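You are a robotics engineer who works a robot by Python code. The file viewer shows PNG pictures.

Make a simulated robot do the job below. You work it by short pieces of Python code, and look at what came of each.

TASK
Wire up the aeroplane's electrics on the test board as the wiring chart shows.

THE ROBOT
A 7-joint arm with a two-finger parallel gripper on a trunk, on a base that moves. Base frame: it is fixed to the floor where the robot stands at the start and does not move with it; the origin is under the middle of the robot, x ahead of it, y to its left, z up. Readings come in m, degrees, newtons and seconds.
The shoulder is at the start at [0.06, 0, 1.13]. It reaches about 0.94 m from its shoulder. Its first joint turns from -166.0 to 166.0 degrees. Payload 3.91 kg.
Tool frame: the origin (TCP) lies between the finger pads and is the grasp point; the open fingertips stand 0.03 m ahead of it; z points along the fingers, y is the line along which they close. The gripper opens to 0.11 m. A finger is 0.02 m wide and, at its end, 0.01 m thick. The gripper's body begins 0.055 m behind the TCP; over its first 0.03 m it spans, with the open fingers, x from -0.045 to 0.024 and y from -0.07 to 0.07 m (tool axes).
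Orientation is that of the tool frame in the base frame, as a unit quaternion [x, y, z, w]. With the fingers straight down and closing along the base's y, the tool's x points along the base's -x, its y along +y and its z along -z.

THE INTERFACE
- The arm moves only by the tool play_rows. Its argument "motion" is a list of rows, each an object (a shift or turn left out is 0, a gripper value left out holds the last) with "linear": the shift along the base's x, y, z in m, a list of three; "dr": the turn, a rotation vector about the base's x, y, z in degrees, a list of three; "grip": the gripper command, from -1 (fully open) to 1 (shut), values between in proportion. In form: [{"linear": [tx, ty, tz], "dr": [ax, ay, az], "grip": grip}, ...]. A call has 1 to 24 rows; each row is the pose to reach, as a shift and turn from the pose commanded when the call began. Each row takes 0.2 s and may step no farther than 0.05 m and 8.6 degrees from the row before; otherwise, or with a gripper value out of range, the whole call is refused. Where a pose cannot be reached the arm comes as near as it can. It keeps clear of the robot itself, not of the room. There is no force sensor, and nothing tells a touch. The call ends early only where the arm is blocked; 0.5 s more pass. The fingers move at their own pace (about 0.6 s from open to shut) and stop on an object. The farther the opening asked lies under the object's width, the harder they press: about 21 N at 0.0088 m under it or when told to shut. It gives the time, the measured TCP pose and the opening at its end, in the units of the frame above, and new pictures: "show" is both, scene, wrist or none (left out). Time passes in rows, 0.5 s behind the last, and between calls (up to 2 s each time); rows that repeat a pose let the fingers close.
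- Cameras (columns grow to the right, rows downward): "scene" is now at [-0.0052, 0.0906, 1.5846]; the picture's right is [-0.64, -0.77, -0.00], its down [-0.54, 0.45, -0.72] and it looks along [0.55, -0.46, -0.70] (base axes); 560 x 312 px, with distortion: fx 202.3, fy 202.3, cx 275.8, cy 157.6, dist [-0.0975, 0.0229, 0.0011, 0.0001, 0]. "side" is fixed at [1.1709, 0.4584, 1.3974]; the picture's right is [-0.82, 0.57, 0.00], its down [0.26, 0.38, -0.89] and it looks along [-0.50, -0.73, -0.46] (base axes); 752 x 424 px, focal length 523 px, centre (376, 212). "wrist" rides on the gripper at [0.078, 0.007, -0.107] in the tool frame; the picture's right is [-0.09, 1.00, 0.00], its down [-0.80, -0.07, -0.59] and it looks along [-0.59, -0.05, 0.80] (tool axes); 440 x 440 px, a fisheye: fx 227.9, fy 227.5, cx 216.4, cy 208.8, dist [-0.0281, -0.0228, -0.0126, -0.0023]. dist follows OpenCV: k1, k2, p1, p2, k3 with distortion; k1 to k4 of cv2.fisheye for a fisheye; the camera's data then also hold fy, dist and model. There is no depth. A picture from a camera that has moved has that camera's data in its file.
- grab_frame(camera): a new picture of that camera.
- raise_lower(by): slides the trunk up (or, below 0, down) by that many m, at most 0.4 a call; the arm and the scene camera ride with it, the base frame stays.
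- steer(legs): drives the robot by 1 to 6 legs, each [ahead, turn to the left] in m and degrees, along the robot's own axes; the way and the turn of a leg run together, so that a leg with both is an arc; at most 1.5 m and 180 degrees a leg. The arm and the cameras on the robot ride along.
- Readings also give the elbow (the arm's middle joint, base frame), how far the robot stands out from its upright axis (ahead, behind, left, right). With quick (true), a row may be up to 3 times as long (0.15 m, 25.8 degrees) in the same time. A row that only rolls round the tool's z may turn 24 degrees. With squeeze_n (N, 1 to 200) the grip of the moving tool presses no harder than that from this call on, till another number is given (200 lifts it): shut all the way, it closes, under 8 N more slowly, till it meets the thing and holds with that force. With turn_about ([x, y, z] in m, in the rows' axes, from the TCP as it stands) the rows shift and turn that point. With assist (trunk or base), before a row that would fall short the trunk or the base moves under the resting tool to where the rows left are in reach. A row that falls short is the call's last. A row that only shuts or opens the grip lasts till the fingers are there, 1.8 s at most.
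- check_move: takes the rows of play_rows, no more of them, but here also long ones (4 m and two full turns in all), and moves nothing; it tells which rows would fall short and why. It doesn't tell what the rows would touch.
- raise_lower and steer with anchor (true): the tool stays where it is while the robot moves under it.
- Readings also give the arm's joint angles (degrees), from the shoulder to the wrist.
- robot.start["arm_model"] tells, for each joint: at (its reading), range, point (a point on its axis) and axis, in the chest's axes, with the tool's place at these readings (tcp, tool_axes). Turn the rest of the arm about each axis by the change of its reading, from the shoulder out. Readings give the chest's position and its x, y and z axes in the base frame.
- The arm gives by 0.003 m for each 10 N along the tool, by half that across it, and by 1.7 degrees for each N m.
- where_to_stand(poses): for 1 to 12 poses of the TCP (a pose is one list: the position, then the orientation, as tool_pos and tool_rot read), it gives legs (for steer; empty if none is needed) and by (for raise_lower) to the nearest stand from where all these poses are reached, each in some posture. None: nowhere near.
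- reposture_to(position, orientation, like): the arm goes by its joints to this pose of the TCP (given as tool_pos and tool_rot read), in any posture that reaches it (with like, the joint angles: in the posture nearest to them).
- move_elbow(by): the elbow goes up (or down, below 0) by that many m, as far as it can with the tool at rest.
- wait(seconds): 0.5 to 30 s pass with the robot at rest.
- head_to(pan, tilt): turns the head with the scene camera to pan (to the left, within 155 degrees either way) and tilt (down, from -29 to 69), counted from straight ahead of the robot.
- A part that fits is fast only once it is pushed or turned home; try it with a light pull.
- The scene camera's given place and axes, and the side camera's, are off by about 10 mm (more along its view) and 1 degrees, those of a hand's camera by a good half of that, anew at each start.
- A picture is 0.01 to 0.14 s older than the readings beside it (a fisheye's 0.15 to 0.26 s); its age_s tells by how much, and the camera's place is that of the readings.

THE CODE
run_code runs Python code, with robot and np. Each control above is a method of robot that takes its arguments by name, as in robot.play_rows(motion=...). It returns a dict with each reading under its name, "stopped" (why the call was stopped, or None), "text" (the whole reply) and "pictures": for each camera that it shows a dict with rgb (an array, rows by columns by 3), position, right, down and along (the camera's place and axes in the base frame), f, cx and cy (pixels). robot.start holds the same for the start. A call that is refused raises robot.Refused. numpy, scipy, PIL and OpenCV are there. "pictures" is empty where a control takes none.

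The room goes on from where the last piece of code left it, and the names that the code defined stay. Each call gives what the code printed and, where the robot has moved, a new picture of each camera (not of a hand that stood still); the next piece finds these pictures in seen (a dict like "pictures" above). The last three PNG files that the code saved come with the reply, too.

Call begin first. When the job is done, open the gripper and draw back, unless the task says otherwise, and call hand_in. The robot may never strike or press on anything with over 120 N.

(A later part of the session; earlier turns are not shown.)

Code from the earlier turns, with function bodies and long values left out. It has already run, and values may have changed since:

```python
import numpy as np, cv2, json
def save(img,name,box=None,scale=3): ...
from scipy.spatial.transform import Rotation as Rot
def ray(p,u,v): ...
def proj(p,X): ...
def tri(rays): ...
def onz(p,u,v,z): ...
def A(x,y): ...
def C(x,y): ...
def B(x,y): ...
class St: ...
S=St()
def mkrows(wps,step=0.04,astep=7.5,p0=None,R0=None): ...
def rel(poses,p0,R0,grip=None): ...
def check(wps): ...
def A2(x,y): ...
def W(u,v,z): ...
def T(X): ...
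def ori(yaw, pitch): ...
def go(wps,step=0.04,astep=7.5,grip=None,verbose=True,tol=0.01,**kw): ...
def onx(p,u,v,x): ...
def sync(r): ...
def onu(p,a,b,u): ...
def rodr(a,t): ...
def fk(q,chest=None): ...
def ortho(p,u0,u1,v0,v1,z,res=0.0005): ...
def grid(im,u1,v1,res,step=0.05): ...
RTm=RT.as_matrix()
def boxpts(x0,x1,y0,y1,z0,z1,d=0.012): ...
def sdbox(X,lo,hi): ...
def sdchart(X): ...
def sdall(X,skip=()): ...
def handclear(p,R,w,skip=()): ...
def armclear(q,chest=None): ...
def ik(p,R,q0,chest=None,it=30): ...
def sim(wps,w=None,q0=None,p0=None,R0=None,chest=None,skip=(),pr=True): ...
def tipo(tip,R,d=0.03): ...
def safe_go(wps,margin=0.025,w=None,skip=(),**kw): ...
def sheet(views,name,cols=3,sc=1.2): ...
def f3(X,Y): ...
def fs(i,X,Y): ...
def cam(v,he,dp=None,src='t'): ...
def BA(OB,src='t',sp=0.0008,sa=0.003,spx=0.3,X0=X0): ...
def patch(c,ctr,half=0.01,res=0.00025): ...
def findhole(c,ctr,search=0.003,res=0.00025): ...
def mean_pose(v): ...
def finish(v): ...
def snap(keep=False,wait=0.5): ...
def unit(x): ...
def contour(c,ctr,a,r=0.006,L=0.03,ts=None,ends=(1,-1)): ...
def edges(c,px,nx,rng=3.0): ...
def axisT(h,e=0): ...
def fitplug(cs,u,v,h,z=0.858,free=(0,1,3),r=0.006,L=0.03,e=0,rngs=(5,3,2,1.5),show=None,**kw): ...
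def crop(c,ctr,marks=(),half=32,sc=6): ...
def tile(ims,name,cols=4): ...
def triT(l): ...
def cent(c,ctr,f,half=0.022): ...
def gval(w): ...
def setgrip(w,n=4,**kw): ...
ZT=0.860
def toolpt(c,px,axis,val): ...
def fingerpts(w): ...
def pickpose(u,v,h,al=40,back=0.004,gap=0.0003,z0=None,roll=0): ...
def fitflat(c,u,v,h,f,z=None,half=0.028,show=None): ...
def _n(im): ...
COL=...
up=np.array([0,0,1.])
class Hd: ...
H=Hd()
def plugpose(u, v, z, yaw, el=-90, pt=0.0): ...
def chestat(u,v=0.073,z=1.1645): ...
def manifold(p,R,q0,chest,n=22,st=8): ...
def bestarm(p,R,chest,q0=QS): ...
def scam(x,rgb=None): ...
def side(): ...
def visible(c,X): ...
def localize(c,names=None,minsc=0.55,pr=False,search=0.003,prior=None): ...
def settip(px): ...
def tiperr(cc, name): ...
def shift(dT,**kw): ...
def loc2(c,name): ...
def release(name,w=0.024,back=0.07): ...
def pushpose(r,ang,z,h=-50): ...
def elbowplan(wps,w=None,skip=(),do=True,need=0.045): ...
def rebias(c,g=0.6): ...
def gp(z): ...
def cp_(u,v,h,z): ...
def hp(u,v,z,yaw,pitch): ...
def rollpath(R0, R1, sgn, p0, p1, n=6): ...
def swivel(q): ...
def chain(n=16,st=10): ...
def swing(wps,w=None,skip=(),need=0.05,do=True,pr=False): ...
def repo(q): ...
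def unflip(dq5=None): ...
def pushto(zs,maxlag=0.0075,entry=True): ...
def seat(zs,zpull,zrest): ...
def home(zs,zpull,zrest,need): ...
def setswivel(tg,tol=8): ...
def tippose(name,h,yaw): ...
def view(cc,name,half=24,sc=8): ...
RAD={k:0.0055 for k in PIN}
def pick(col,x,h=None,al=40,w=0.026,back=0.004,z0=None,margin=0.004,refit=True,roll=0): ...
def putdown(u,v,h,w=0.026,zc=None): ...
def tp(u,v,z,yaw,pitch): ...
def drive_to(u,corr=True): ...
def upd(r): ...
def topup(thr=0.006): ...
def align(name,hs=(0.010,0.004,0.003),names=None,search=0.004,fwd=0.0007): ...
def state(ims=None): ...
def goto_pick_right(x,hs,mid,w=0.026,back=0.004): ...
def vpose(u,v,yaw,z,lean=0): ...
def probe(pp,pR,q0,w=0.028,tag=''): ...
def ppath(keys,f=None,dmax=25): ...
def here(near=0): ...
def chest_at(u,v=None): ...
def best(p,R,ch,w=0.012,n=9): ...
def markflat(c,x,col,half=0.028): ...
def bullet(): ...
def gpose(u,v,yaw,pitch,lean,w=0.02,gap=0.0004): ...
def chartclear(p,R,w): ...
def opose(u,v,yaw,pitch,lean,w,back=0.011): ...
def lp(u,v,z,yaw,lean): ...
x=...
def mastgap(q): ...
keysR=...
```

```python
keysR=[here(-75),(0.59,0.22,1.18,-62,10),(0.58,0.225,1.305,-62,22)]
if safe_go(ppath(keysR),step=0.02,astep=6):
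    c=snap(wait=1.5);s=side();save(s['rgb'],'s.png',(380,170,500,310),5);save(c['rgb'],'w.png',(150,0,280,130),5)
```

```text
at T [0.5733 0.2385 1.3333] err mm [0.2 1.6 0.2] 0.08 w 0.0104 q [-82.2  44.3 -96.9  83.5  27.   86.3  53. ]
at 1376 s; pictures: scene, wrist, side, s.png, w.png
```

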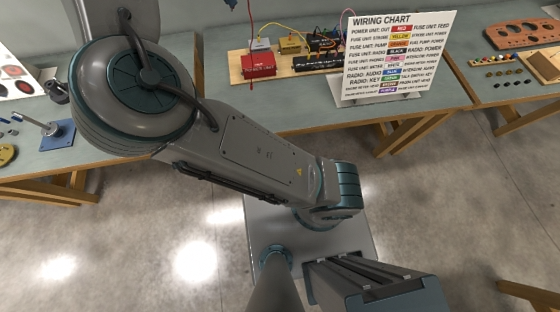

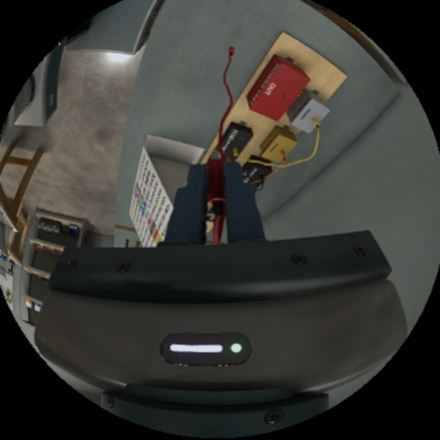

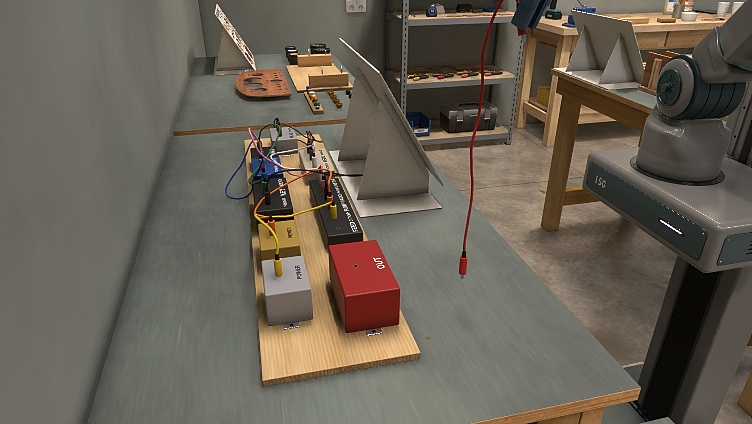

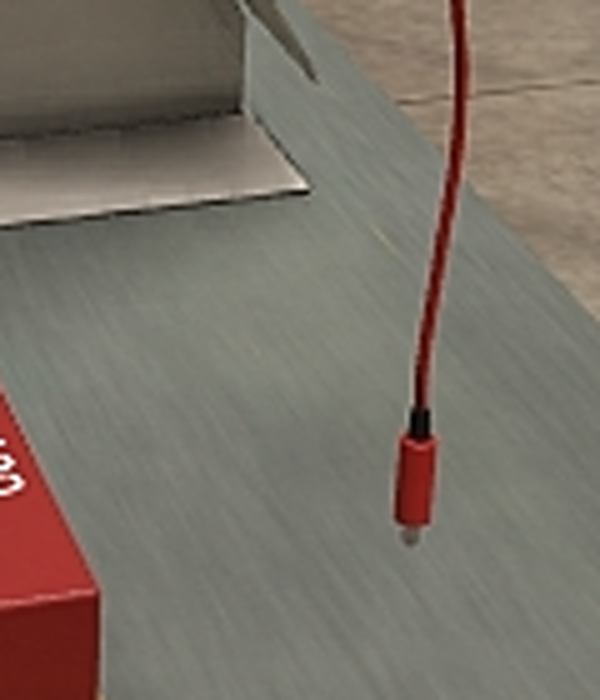

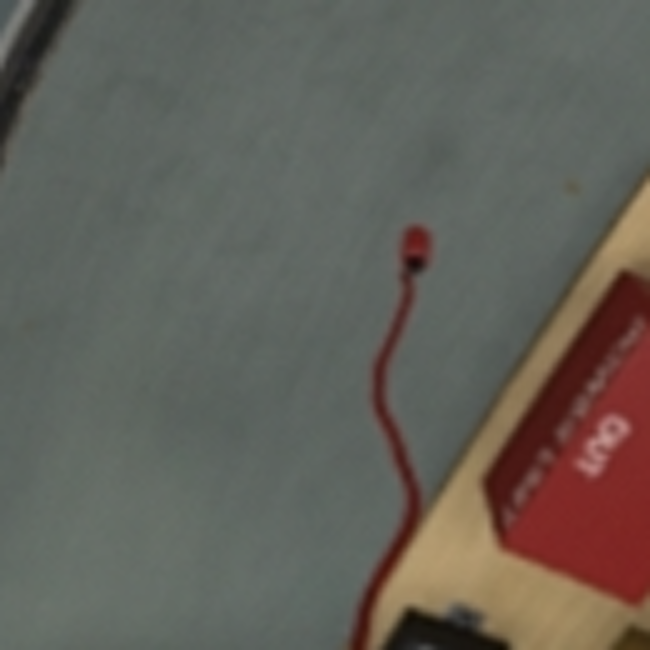

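```python
X,er=triT([ray(s,380+410/5,170+546/5),ray(c,150+416/5,226/5)]);print(X,er)
k0=here(-62);off=X-k0[:3]
tgt=np.array([0.60,0.285,ZT-0.002])-off;print(tgt)
keys=[k0,(tgt[0],tgt[1],k0[2]-0.02,-62,22)]
ok=safe_go(ppath(keys),step=0.012);upd(robot.wait(seconds=1.0))
yw=-32
keys=[keys[-1],(*tgt,-62,22),(tgt[0]+0.005,tgt[1]-0.07,tgt[2]-0.015,-58,22),(tgt[0]+0.025,tgt[1]-0.16,tgt[2]-0.06,-50,25),(0.64,0.07,1.11,-42,28),(0.72,0.0,1.04,-36,35)]
wA=ppath(keys);wB=[tippose('F_FEED',0.05,yw),tippose('F_FEED',0.025,yw)]
sim(wA);sim(wA+wB)
if ok and safe_go(wA,step=0.016,margin=0.02):
    print(swivel(S.q));c=snap();s=side();save(s['rgb'],'s.png',(260,100,560,360),3);save(c['rgb'],'w.png',scale=2)
```

```text
[0.629  0.2275 0.9285] [0.0001, 0.0001]
[0.551  0.2825 1.2345]
at T [0.5449 0.2965 1.3127] err mm [ 0.9  2.  -0.4] 0.13 w 0.0105 q [-89.1  47.2 -97.1  85.1  28.4  87.2  58.9]
sim: ikerr 0.0 q [-40.  43. -53. 108.  43.  17.   2.] {'finger': (0.1208, 'plug F_STROBE'), 'body': (0.113, 'chart'), 'cam': (0.1915, 'power'), 'wrist': (0.1492, 'chart'), 'arm': (0.1761, 'chart')}
sim: ikerr 0.0 q [-22.  51. -33. 100.  47.   1.  -7.] {'finger': (0.023, 'plug F_STROBE'), 'body': (0.0681, 'power'), 'cam': (0.0858, 'power'), 'wrist': (0.1056, 'power'), 'arm': (0.1392, 'chart')}
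at T [0.7031 0.0111 1.0644] err mm [-0.6 -0.1  0.1] 0.26 w 0.0111 q [-40.1  43.2 -53.4 108.3  42.3  17.    2.4]
33.702498334996754
at 1389 s; pictures: scene, wrist, side, s.png, w.png
```

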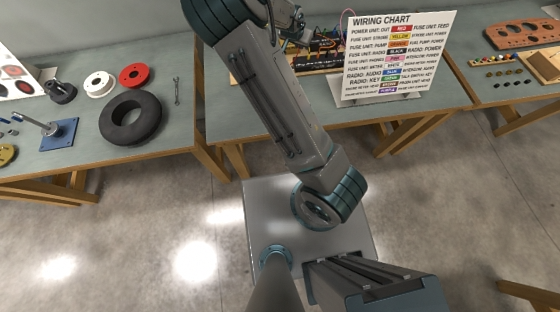

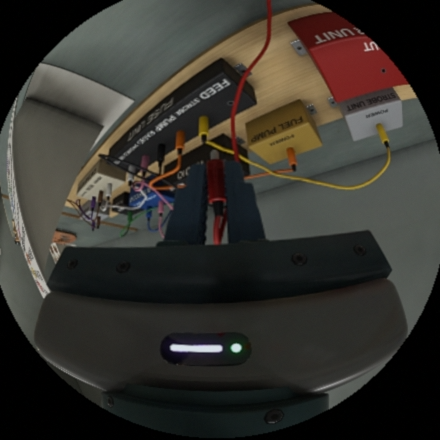

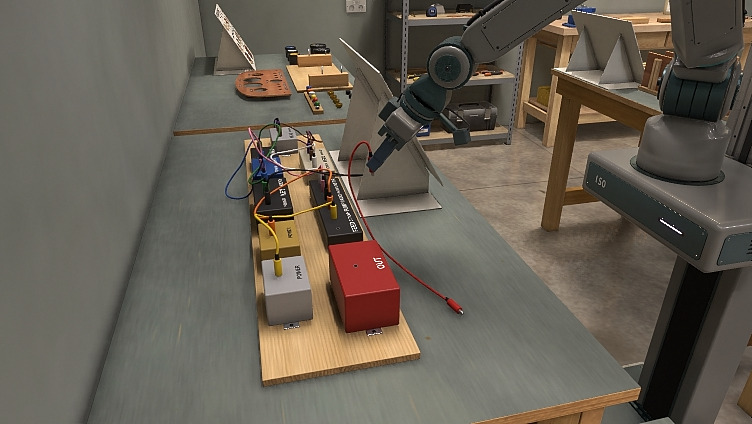

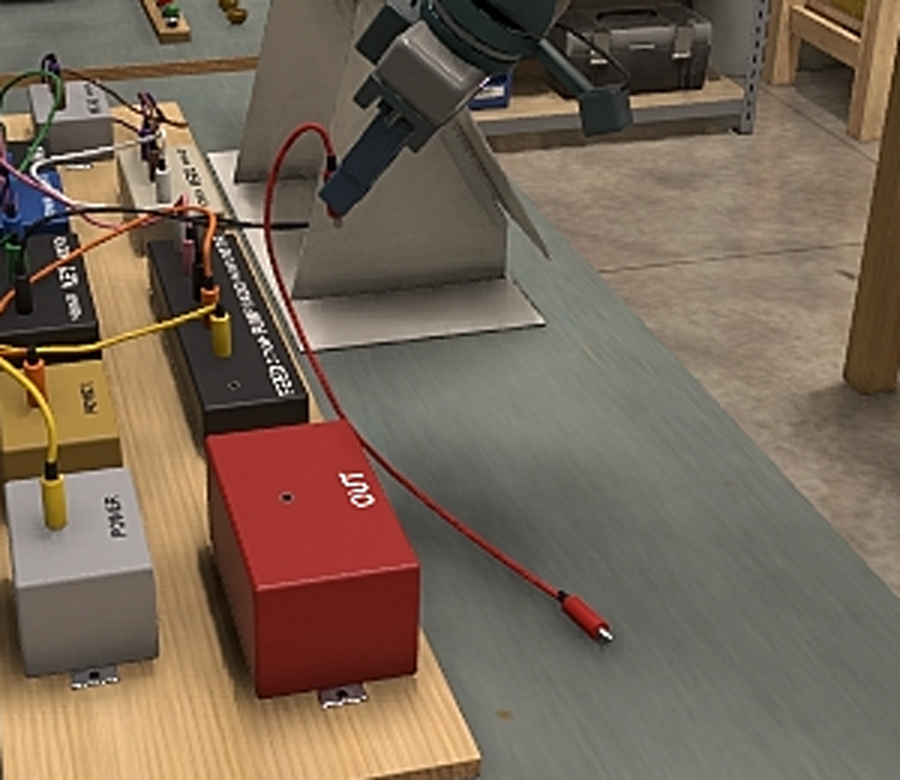

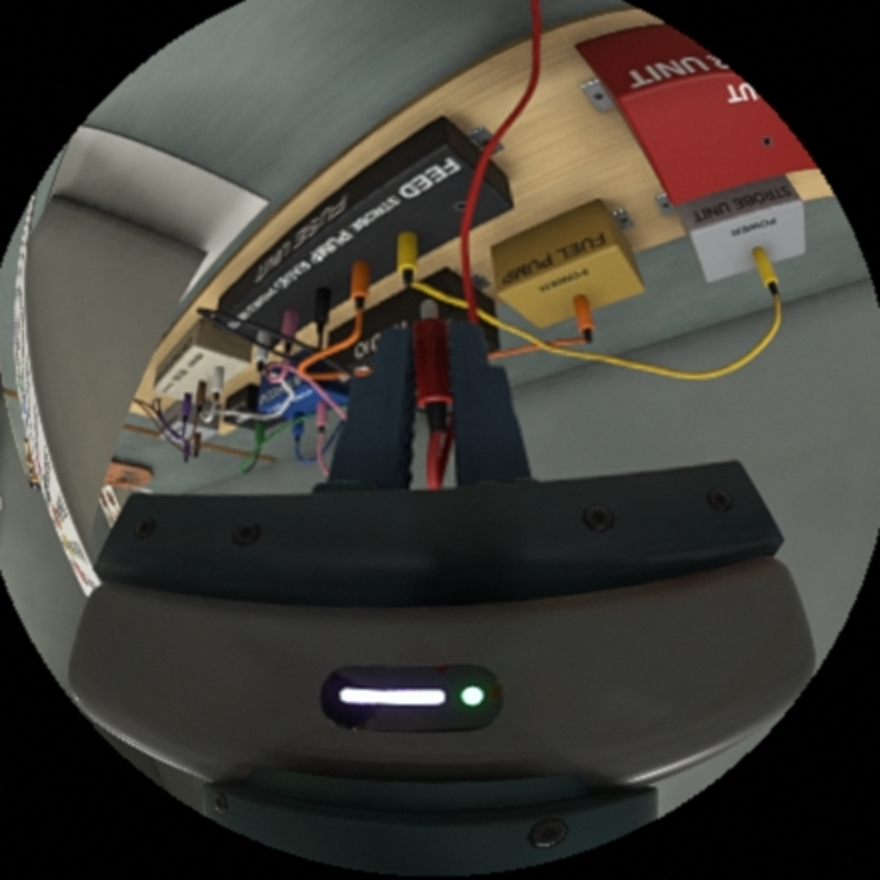

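```python
setswivel(70);topup(0.003);yw=-25
wB=[hp(0.76,-0.015,1.01,-28,38),tippose('F_FEED',0.05,yw),tippose('F_FEED',0.025,yw)]
sim(wB+[tippose('F_FEED',-0.012,yw)])
if safe_go(wB,step=0.015,astep=5,margin=0.015):
    c=snap();s=side();save(s['rgb'],'s.png',(260,100,560,360),3);save(c['rgb'],'w.png',scale=2)
```

```text
swivel 62 [-51.4  63.6 -78.6 108.2  80.4  38.7 -22.1]
sim: ikerr 0.0 q [-39.  74. -64. 101. 115.  32. -57.] {'finger': (0.0028, 'fuse'), 'body': (0.0428, 'power'), 'cam': (0.0786, 'power'), 'wrist': (0.0835, 'power'), 'arm': (0.1228, 'chart')}
at T [ 0.7621 -0.0135  0.9775] err mm [ 0.2 -0.4  1. ] 0.34 w 0.0111 q [-39.9  70.4 -66.2 101.8 109.2  32.3 -53.8]
at 1398 s; pictures: scene, wrist, side, s.png, w.png
```

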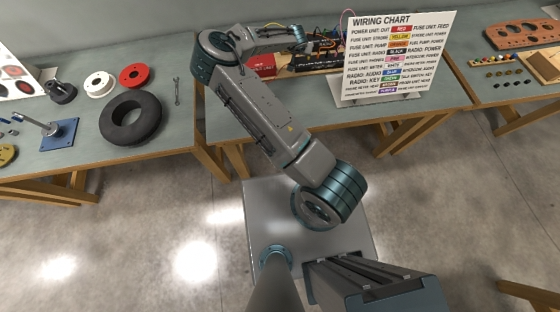

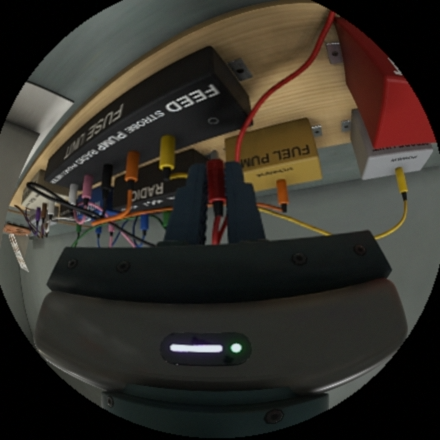

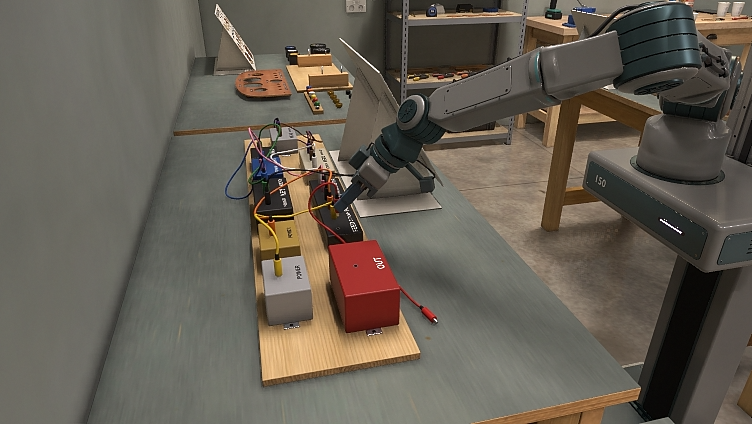

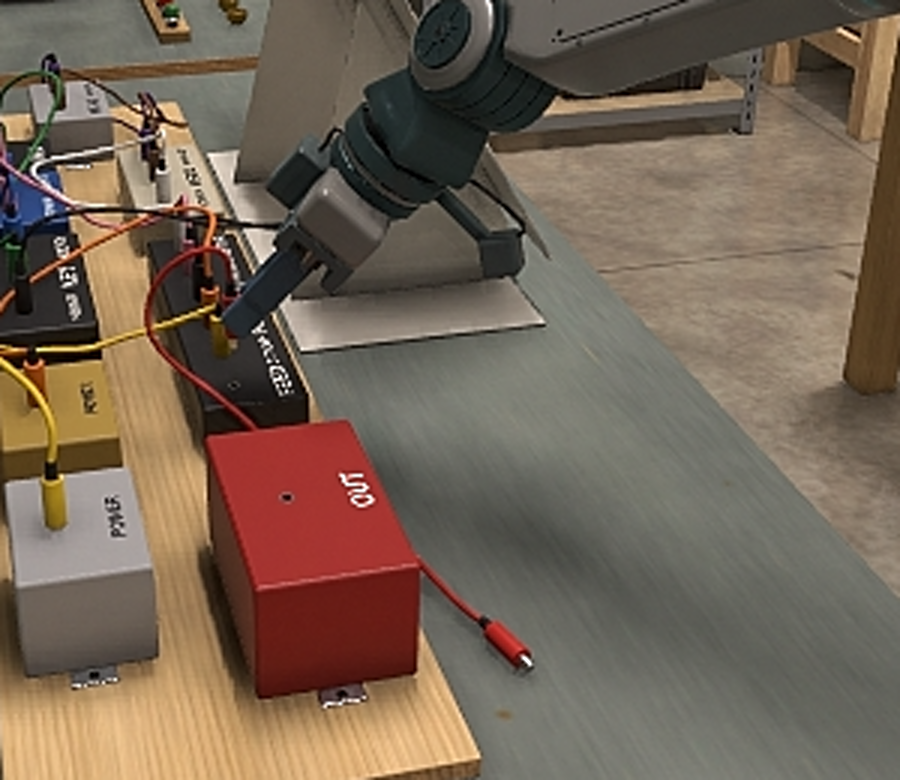

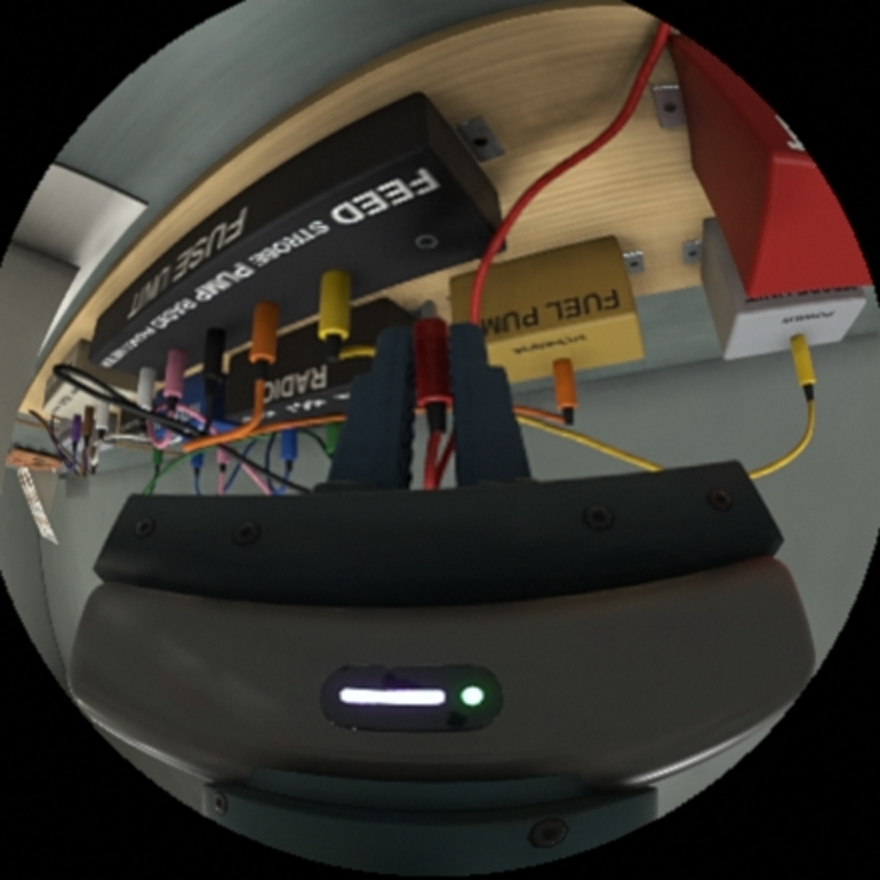

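```python
settip((214.6,149.4))
e=align('F_FEED',hs=(0.010,0.005,0.0035),names=['F_FEED','P_OUT'],search=0.005)
```

```text
tip [0.0119 0.0004 0.0481] along 0.02200630583321454
  err mm [-0.09  0.28 25.47] ['F_FEED']
  err mm [ 0.21 -0.24  9.68] ['F_FEED']
  err mm [0.35 0.94 5.17] ['F_FEED']
loc [('F_FEED', 0.76)] d mm [ 0.3   0.76 -0.1 ] res px 0.05
  final err mm [-0.73 -0.52  3.66] True axis [ 0.0029 -0.0032 -1.    ]
at 1402 s; pictures: scene, wrist, side, a.png
```

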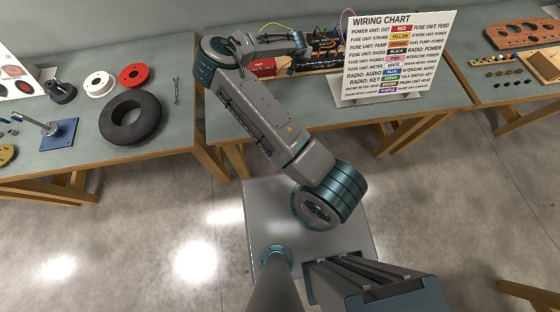

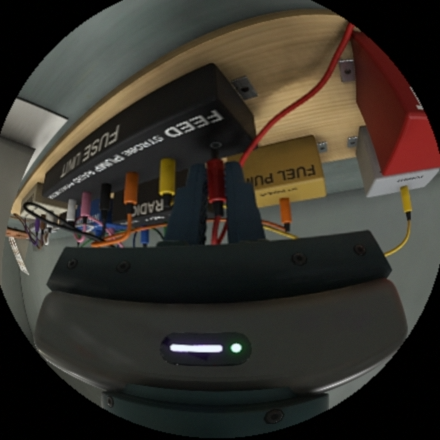

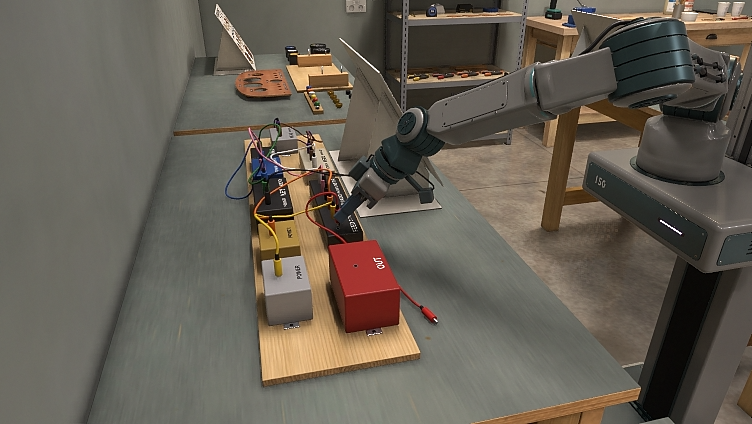

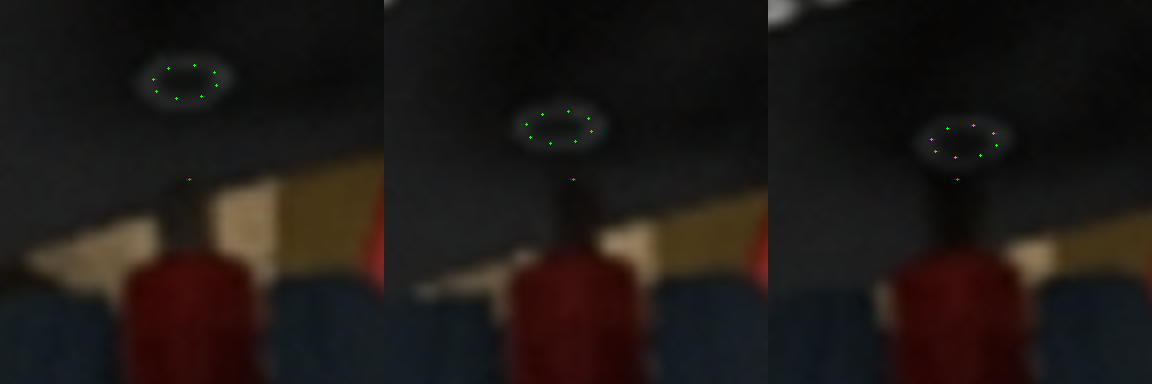

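```python
settip((214.2,149.3))
e=align('F_FEED',hs=(0.0035,),names=['F_FEED','P_OUT'],search=0.004)
if np.abs(e[:2]).max()<0.0012: print(bullet())
```

```text
tip [0.0119 0.0002 0.0482] along 0.02211333680008783
  err mm [-0.73 -0.72  3.59] ['F_FEED']
loc [('F_FEED', 0.69)] d mm [ 0.4   0.75 -0.01] res px 0.06
  final err mm [-0.68 -0.76  3.65] True axis [ 0.003  -0.0031 -1.    ]
  cmd [0.  0.  0.5] true [-0.   1.   0.7] lag 0.2 w 0.0111 n 0
  cmd [ 0.  0. -3.] true [ 0.2 -0.2 -2.1] lag 0.9 w 0.0111 n 0
  cmd [ 0.   0.  -5.5] true [ 0.2  0.2 -4. ] lag 1.5 w 0.0111 n 0
  cmd [ 0.  0. -9.] true [-0.1  0.5 -5.3] lag 3.7 w 0.0111 n 0
  cmd [  0.   0. -12.] true [ 0.6  0.3 -6.2] lag 5.8 w 0.0111 n 0
  cmd [  0.   0. -14.] true [ 0.5  0.1 -9.5] lag 4.5 w 0.0111 n 0
  cmd [  0.    0.  -15.5] true [  0.8  -0.7 -11.5] lag 4.0 w 0.0111 n 0
  cmd [  0.    0.  -16.5] true [  0.8  -0.2 -10.9] lag 5.6 w 0.0111 n 0
  cmd [ 0.  0. -8.] true [  0.2   0.3 -11.1] lag -3.1 w 0.0111 n 0
  cmd [ 0.   0.  -9.8] true [  0.2   0.3 -11. ] lag -1.2 w 0.0111 n 0
  cmd [  0.    0.  -16.5] true [  1.1  -0.5 -11. ] lag 5.5 w 0.0111 n 0
  cmd [  0.   0. -11.] true [  0.6   0.  -11. ] lag 0.0 w 0.0111 n 0
True
at 1416 s; pictures: scene, wrist, side, b0.png, b1.png, b.png
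```

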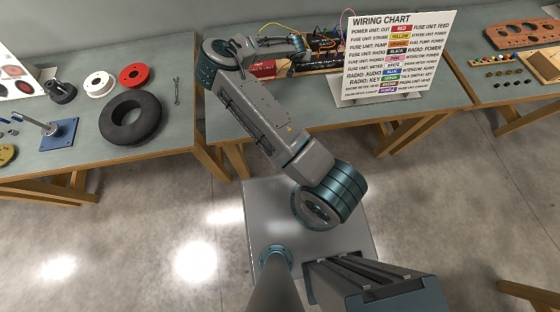

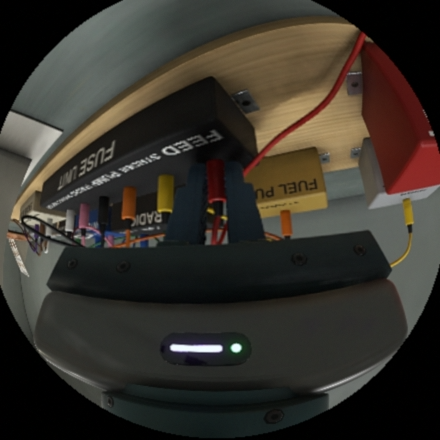

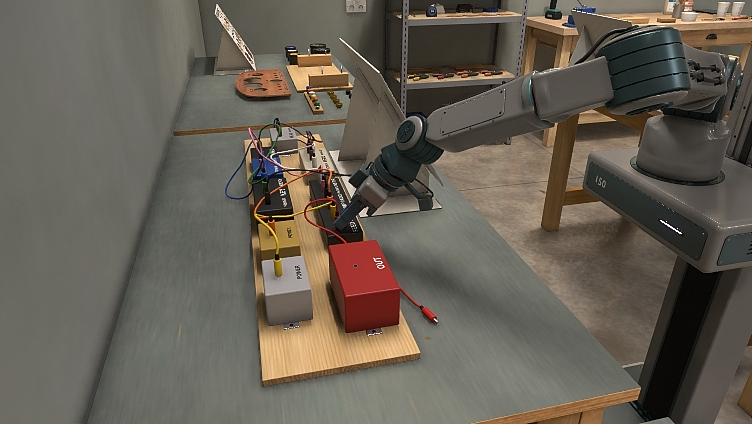

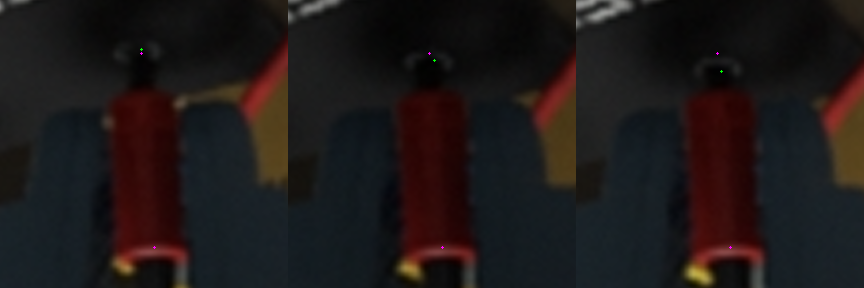

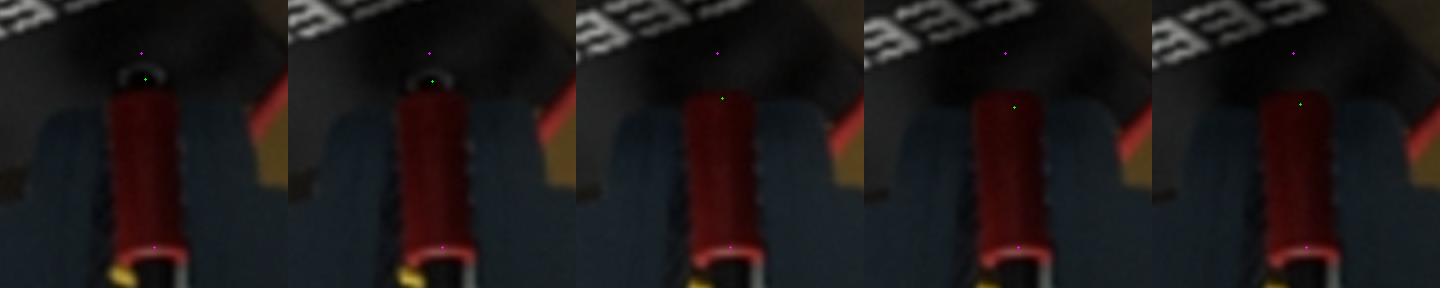

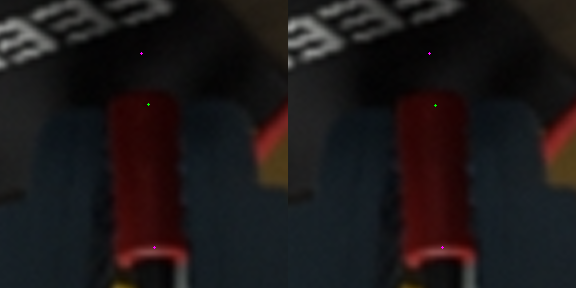

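```python
release('F_FEED');c=snap();save(c['rgb'],'w.png',(60,40,350,260),3);topup(0.002)
wv=[(S.cp+0.04*up,S.cR),hp(0.68,0.10,1.08,-60,15),hp(0.665,0.20,1.02,-90,-20)]
if safe_go(wv,step=0.03,margin=0.02):
    setswivel(40);topup(0.002)
    r=upd(robot.steer(legs=[[0.11,0]],anchor=True));print(r['stopped'],T(np.array(r['chest position'])),T(S.p-S.cp),S.q,swivel(S.q))
    c=snap();s=side();X=T(onz(s,428.5,314,ZT+0.0055));print(X)
    sh=[];x,sc=fitflat(c,X[0],X[1],100,COL['red'],z=ZT+RAD['red'],show=sh);print(x,sc);tile(sh,'a.png')
    for h in(100,92,85,78): print(h,{k:v for k,v in handclear(*pickpose(x[0],x[1],h),0.026,()).items() if k!='finger'})
```

```text
at T [0.6641 0.1916 1.0491] err mm [-0.3  0.2 -1. ] 0.32 w 0.0238 q [-47.6  60.1 -70.5  95.1  76.   83.5  49.5]
swivel 37 [-40.   48.8 -53.   95.2  63.2  70.   54.4]
None [0.1717 0.0718 1.1643] [-0.0028  0.0008 -0.0004] [-50.6  36.7 -56.3 118.2  62.   60.   47.4] 30.34873435096958
[0.6792 0.2214 0.8655]
[  0.6782   0.2212 106.    ] 0.72
100 {'body': (-0.016, 'power'), 'cam': (0.0625, 'power'), 'wrist': (-0.0006, 'power')}
92 {'body': (-0.0042, 'power'), 'cam': (0.0648, 'power'), 'wrist': (0.0134, 'power')}
85 {'body': (0.0041, 'power'), 'cam': (0.0676, 'power'), 'wrist': (0.0265, 'power')}
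78 {'body': (0.0109, 'power'), 'cam': (0.071, 'power'), 'wrist': (0.0398, 'power')}
at 1428 s; pictures: scene, wrist, side, w.png, a.png
```

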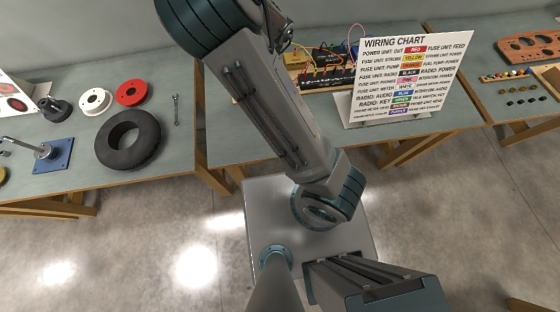

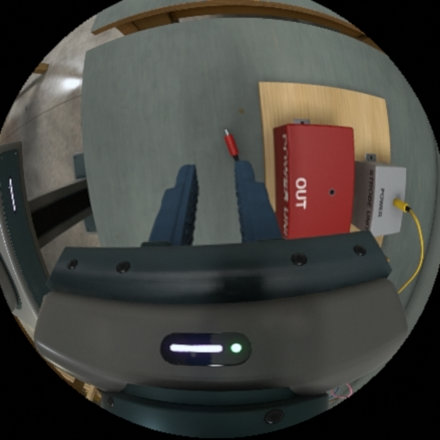

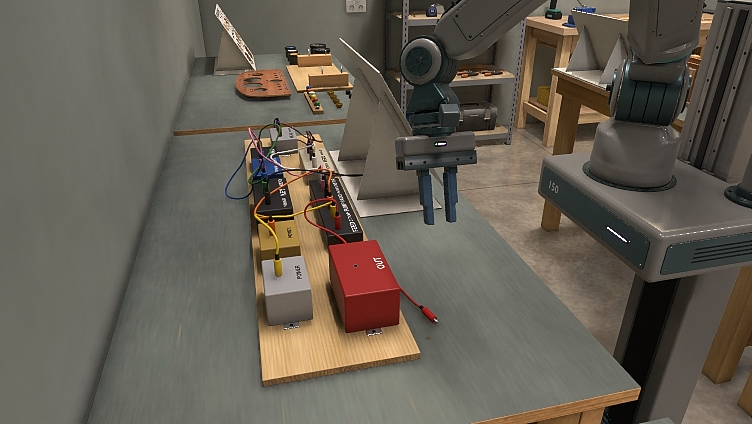

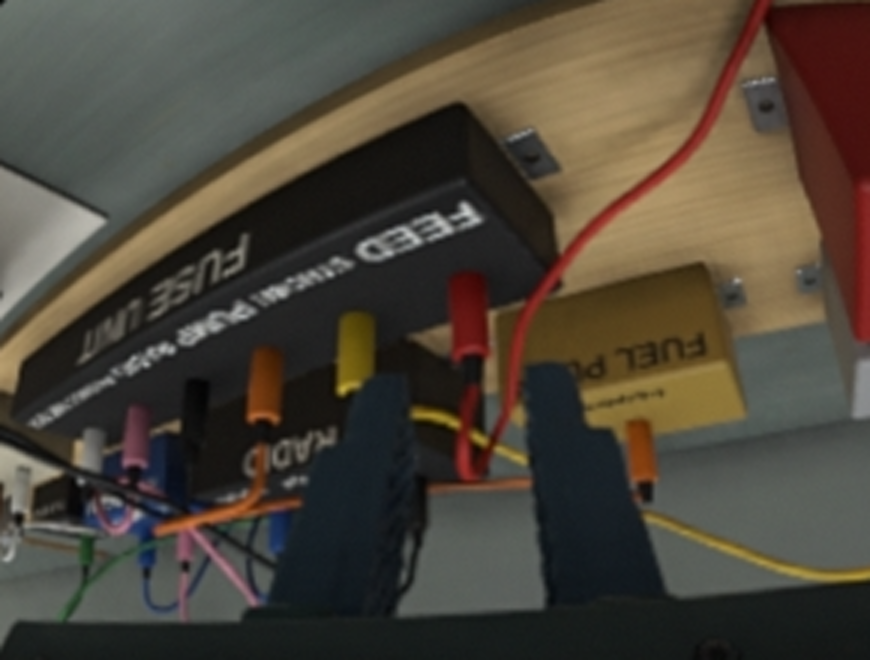

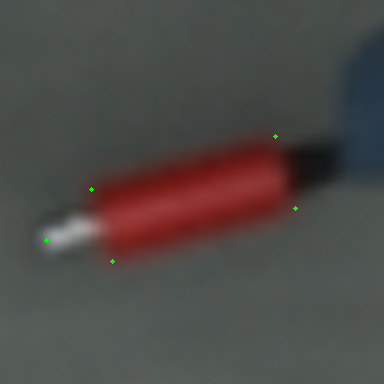

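```python
def vpose2(u,v,yaw,z,lean=0):
    R=Rot.from_rotvec(RTm@axisT(yaw)*np.radians(lean))*ori(yaw,0);return W(u,v,z)-R.apply([0,0,0.03]),R
setgrip(0.021)
a=vpose2(x[0],x[1],-76,ZT+0.0028,6);print(T(a[1].apply([0,0,1])))
e_,q_,wst=sim([(a[0]+0.06*up,a[1]),a],w=0.021)
if wst['body'][0]>0.009 and safe_go([(a[0]+0.06*up,a[1]),(a[0]+0.022*up,a[1])],step=0.02,margin=0.012):
    c=snap();rebias(c,0.6);sh=[];x,sc=fitflat(c,*x,COL['red'],z=ZT+RAD['red'],show=sh);print(x,sc)
    a=vpose2(x[0],x[1],-76,ZT+0.0028,6)
    go([(a[0]+0.006*up,a[1])],step=0.01,verbose=False);c=snap();rebias(c,0.5)
    go([a],step=0.006,verbose=False);c0=snap();print('off',np.round(T(c0['mp']-a[0])*1000,1))
    setgrip(0.0145);print('width',setgrip(0.0,5));c1=snap()
    go([(S.cp+W(-0.005,0,0.012),S.cR)],step=0.008,verbose=False);c2=snap()
    tile([crop(k,np.array([215,164]),[],half=44,sc=5) for k in (c0,c1,c2)],'a.png')
```

```text
[ 0.1014  0.0253 -0.9945]
sim: ikerr 0.0 q [-54.  55. -44. 116.  74.  35.  34.] {'finger': (0.0007, 'table'), 'body': (0.0119, 'power'), 'cam': (0.0932, 'power'), 'wrist': (0.0589, 'power'), 'arm': (0.1138, 'power')}
at T [0.6723 0.2201 0.9134] err mm [-2.9 -0.3 -1.2] 0.21 w 0.0211 q [-55.7  52.9 -47.  117.3  71.5  36.8  35.7]
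[  0.6797   0.2209 104.5   ] 0.75
off [-1.2  0.8 -0. ]
width 0.0108
at 1439 s; pictures: scene, wrist, side, a.png
```

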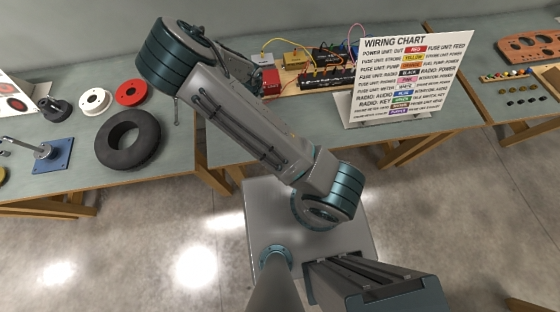

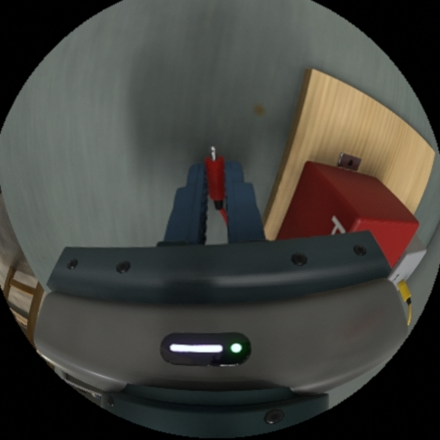

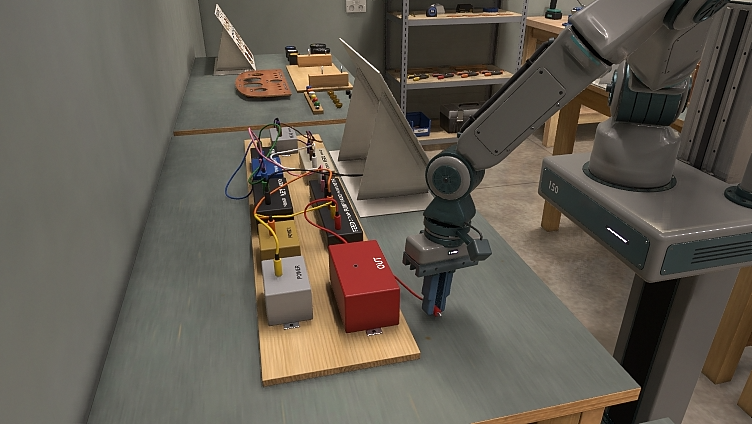

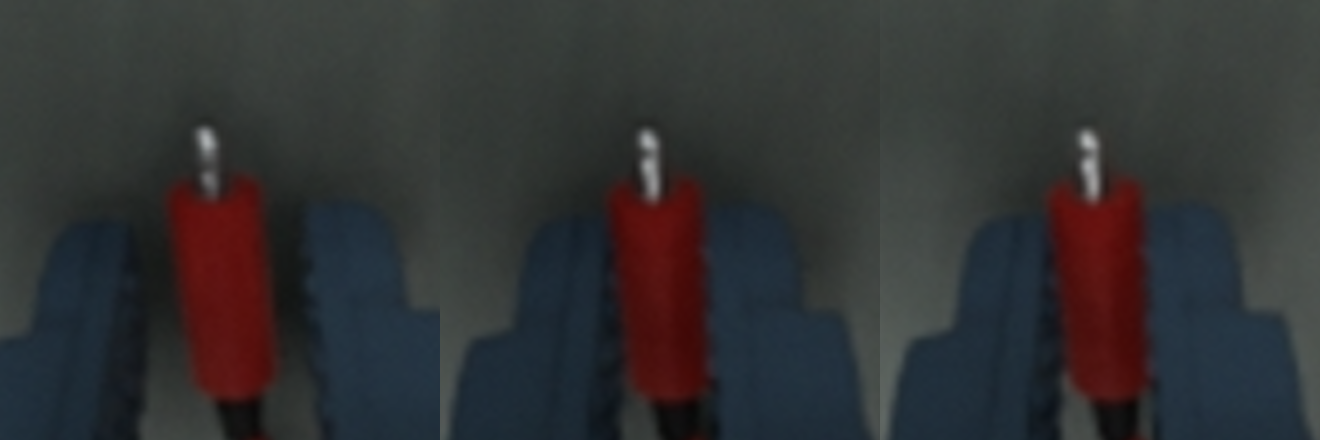

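```python
b=vpose2(0.615,0.212,-72,ZT+0.0029,3)
if safe_go([(b[0]+0.011*up,b[1])],step=0.012,astep=5,margin=0.005):
    c=snap();rebias(c,0.5);go([b],step=0.005,verbose=False);setgrip(0.026,5)
    go([(S.cp+0.04*up,S.cR)],step=0.012,verbose=False);c=snap(wait=1.0)
    sh=[];x,sc=fitflat(c,0.615,0.213,108,COL['red'],z=ZT+RAD['red'],show=sh);print(x,sc);tile(sh,'a.png')
    pp,pR=pickpose(*x);sim([(pp+0.06*up,pR),(pp,pR)])
```

```text
at T [0.6113 0.2108 0.9044] err mm [-2.2 -0.8  0.5] 0.36 w 0.0108 q [-56.8  49.6 -44.  126.3  74.2  33.4  27.3]
[  0.6165   0.2112 108.    ] 0.75
sim: ikerr 0.0 q [-20.  60. -29. 113.  77.  76.   4.] {'finger': (0.0003, 'table'), 'body': (0.0281, 'table'), 'cam': (0.0951, 'power'), 'wrist': (0.0402, 'power'), 'arm': (0.0535, 'power')}
at 1445 s; pictures: scene, wrist, side, a.png
```

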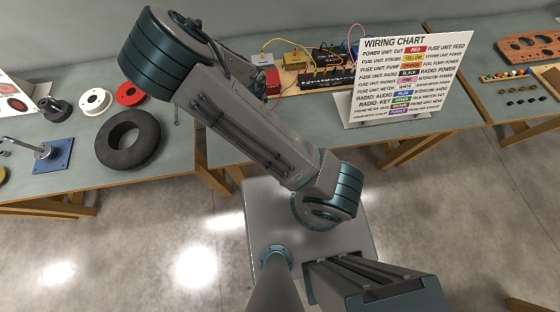

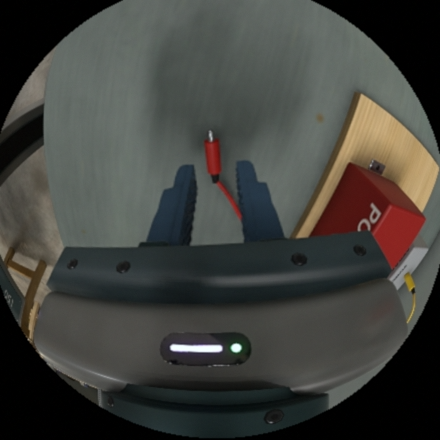

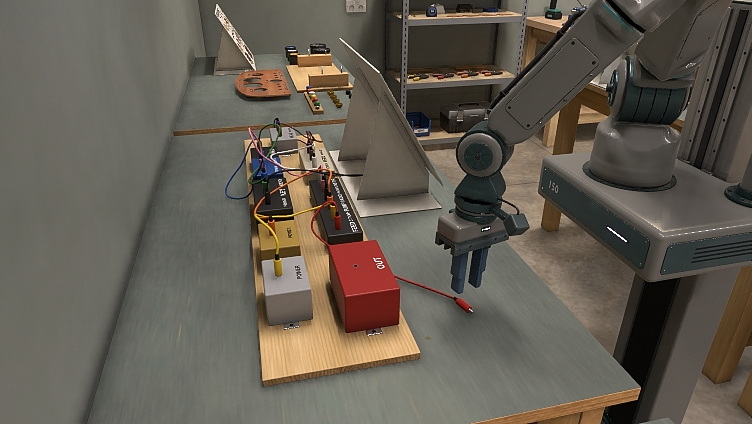

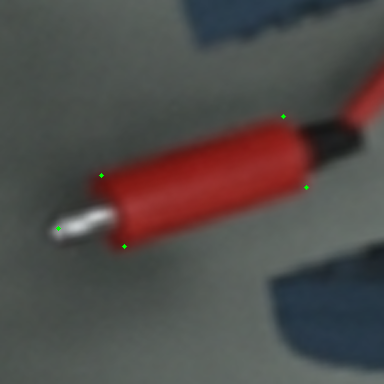

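```python
topup(0.003)
if safe_go([(pp+0.06*up,pR)],step=0.02,margin=0.02):
    print(pick('red',x,back=0.0045))
```

```text
at T [0.6229 0.1909 0.9476] err mm [ 0.  -0.8  0.4] 0.14 w 0.0258 q [-21.8  51.6 -31.6 116.6  72.5  77.8   9. ]
fit [  0.6147   0.2125 108.    ] 0.71
at pick: off [0.2 0.  0.3]
width 0.0107
in hand [-0.0032 -0.0001  0.0301] heading off 0.0 0.72
tip px [[214.5233 151.7663]] (crop: col=171+x/5, row=120+y/5)
True
at 1455 s; pictures: scene, wrist, side, a.png
```

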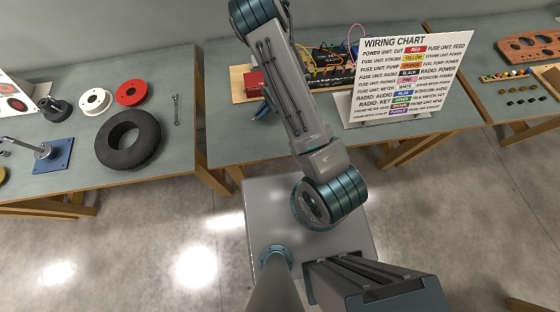

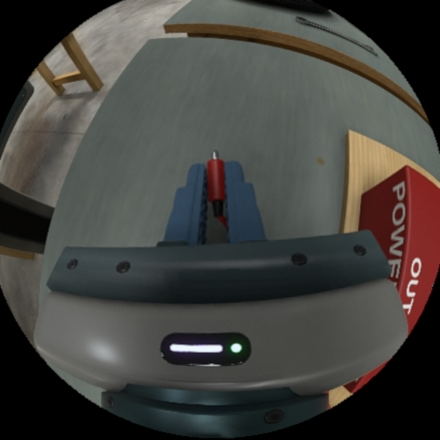

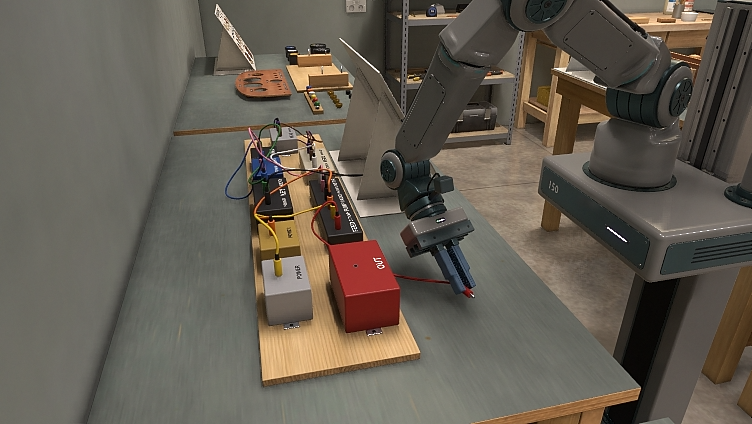

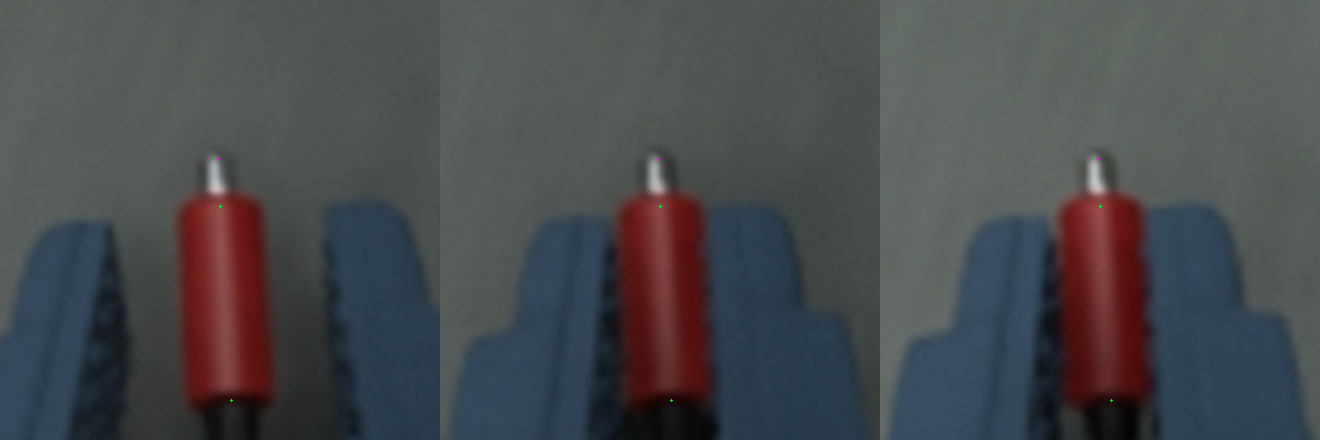

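```python
settip((214.5,149.5));H.c=H.tip-0.022*H.a;yw=-80
keys=[here(-72),(0.62,0.19,0.98,-72,-40),(0.66,0.15,1.06,-75,0),(0.74,0.14,1.06,-80,35),(0.785,0.165,1.03,-80,40)]
wA=ppath(keys)+[tippose('P_OUT',0.025,yw)]
sim(wA);sim(wA+[tippose('P_OUT',-0.012,yw)])
if safe_go(wA,step=0.02,astep=6,margin=0.018):
    c=snap();s=side();save(s['rgb'],'s.png',(230,130,480,350),3.5);save(c['rgb'],'w.png',scale=2)
```

```text
tip [0.0118 0.0004 0.048 ] along 0.023341470550949008
sim: ikerr 0.0 q [-63.  72. -69.  87.  28.  59.  82.] {'finger': (0.0397, 'power'), 'body': (0.045, 'power'), 'cam': (0.1169, 'power'), 'wrist': (0.072, 'power'), 'arm': (0.0997, 'power')}
sim: ikerr 0.0 q [-62.  75. -67.  86.  30.  56.  83.] {'finger': (0.0027, 'power'), 'body': (0.045, 'power'), 'cam': (0.0889, 'power'), 'wrist': (0.072, 'power'), 'arm': (0.0997, 'power')}
at T [0.7821 0.1882 1.0099] err mm [-0.8 -1.3 -1.7] 0.19 w 0.0107 q [-63.   72.2 -69.3  86.8  27.9  58.6  81.5]
at 1461 s; pictures: scene, wrist, side, s.png, w.png
```

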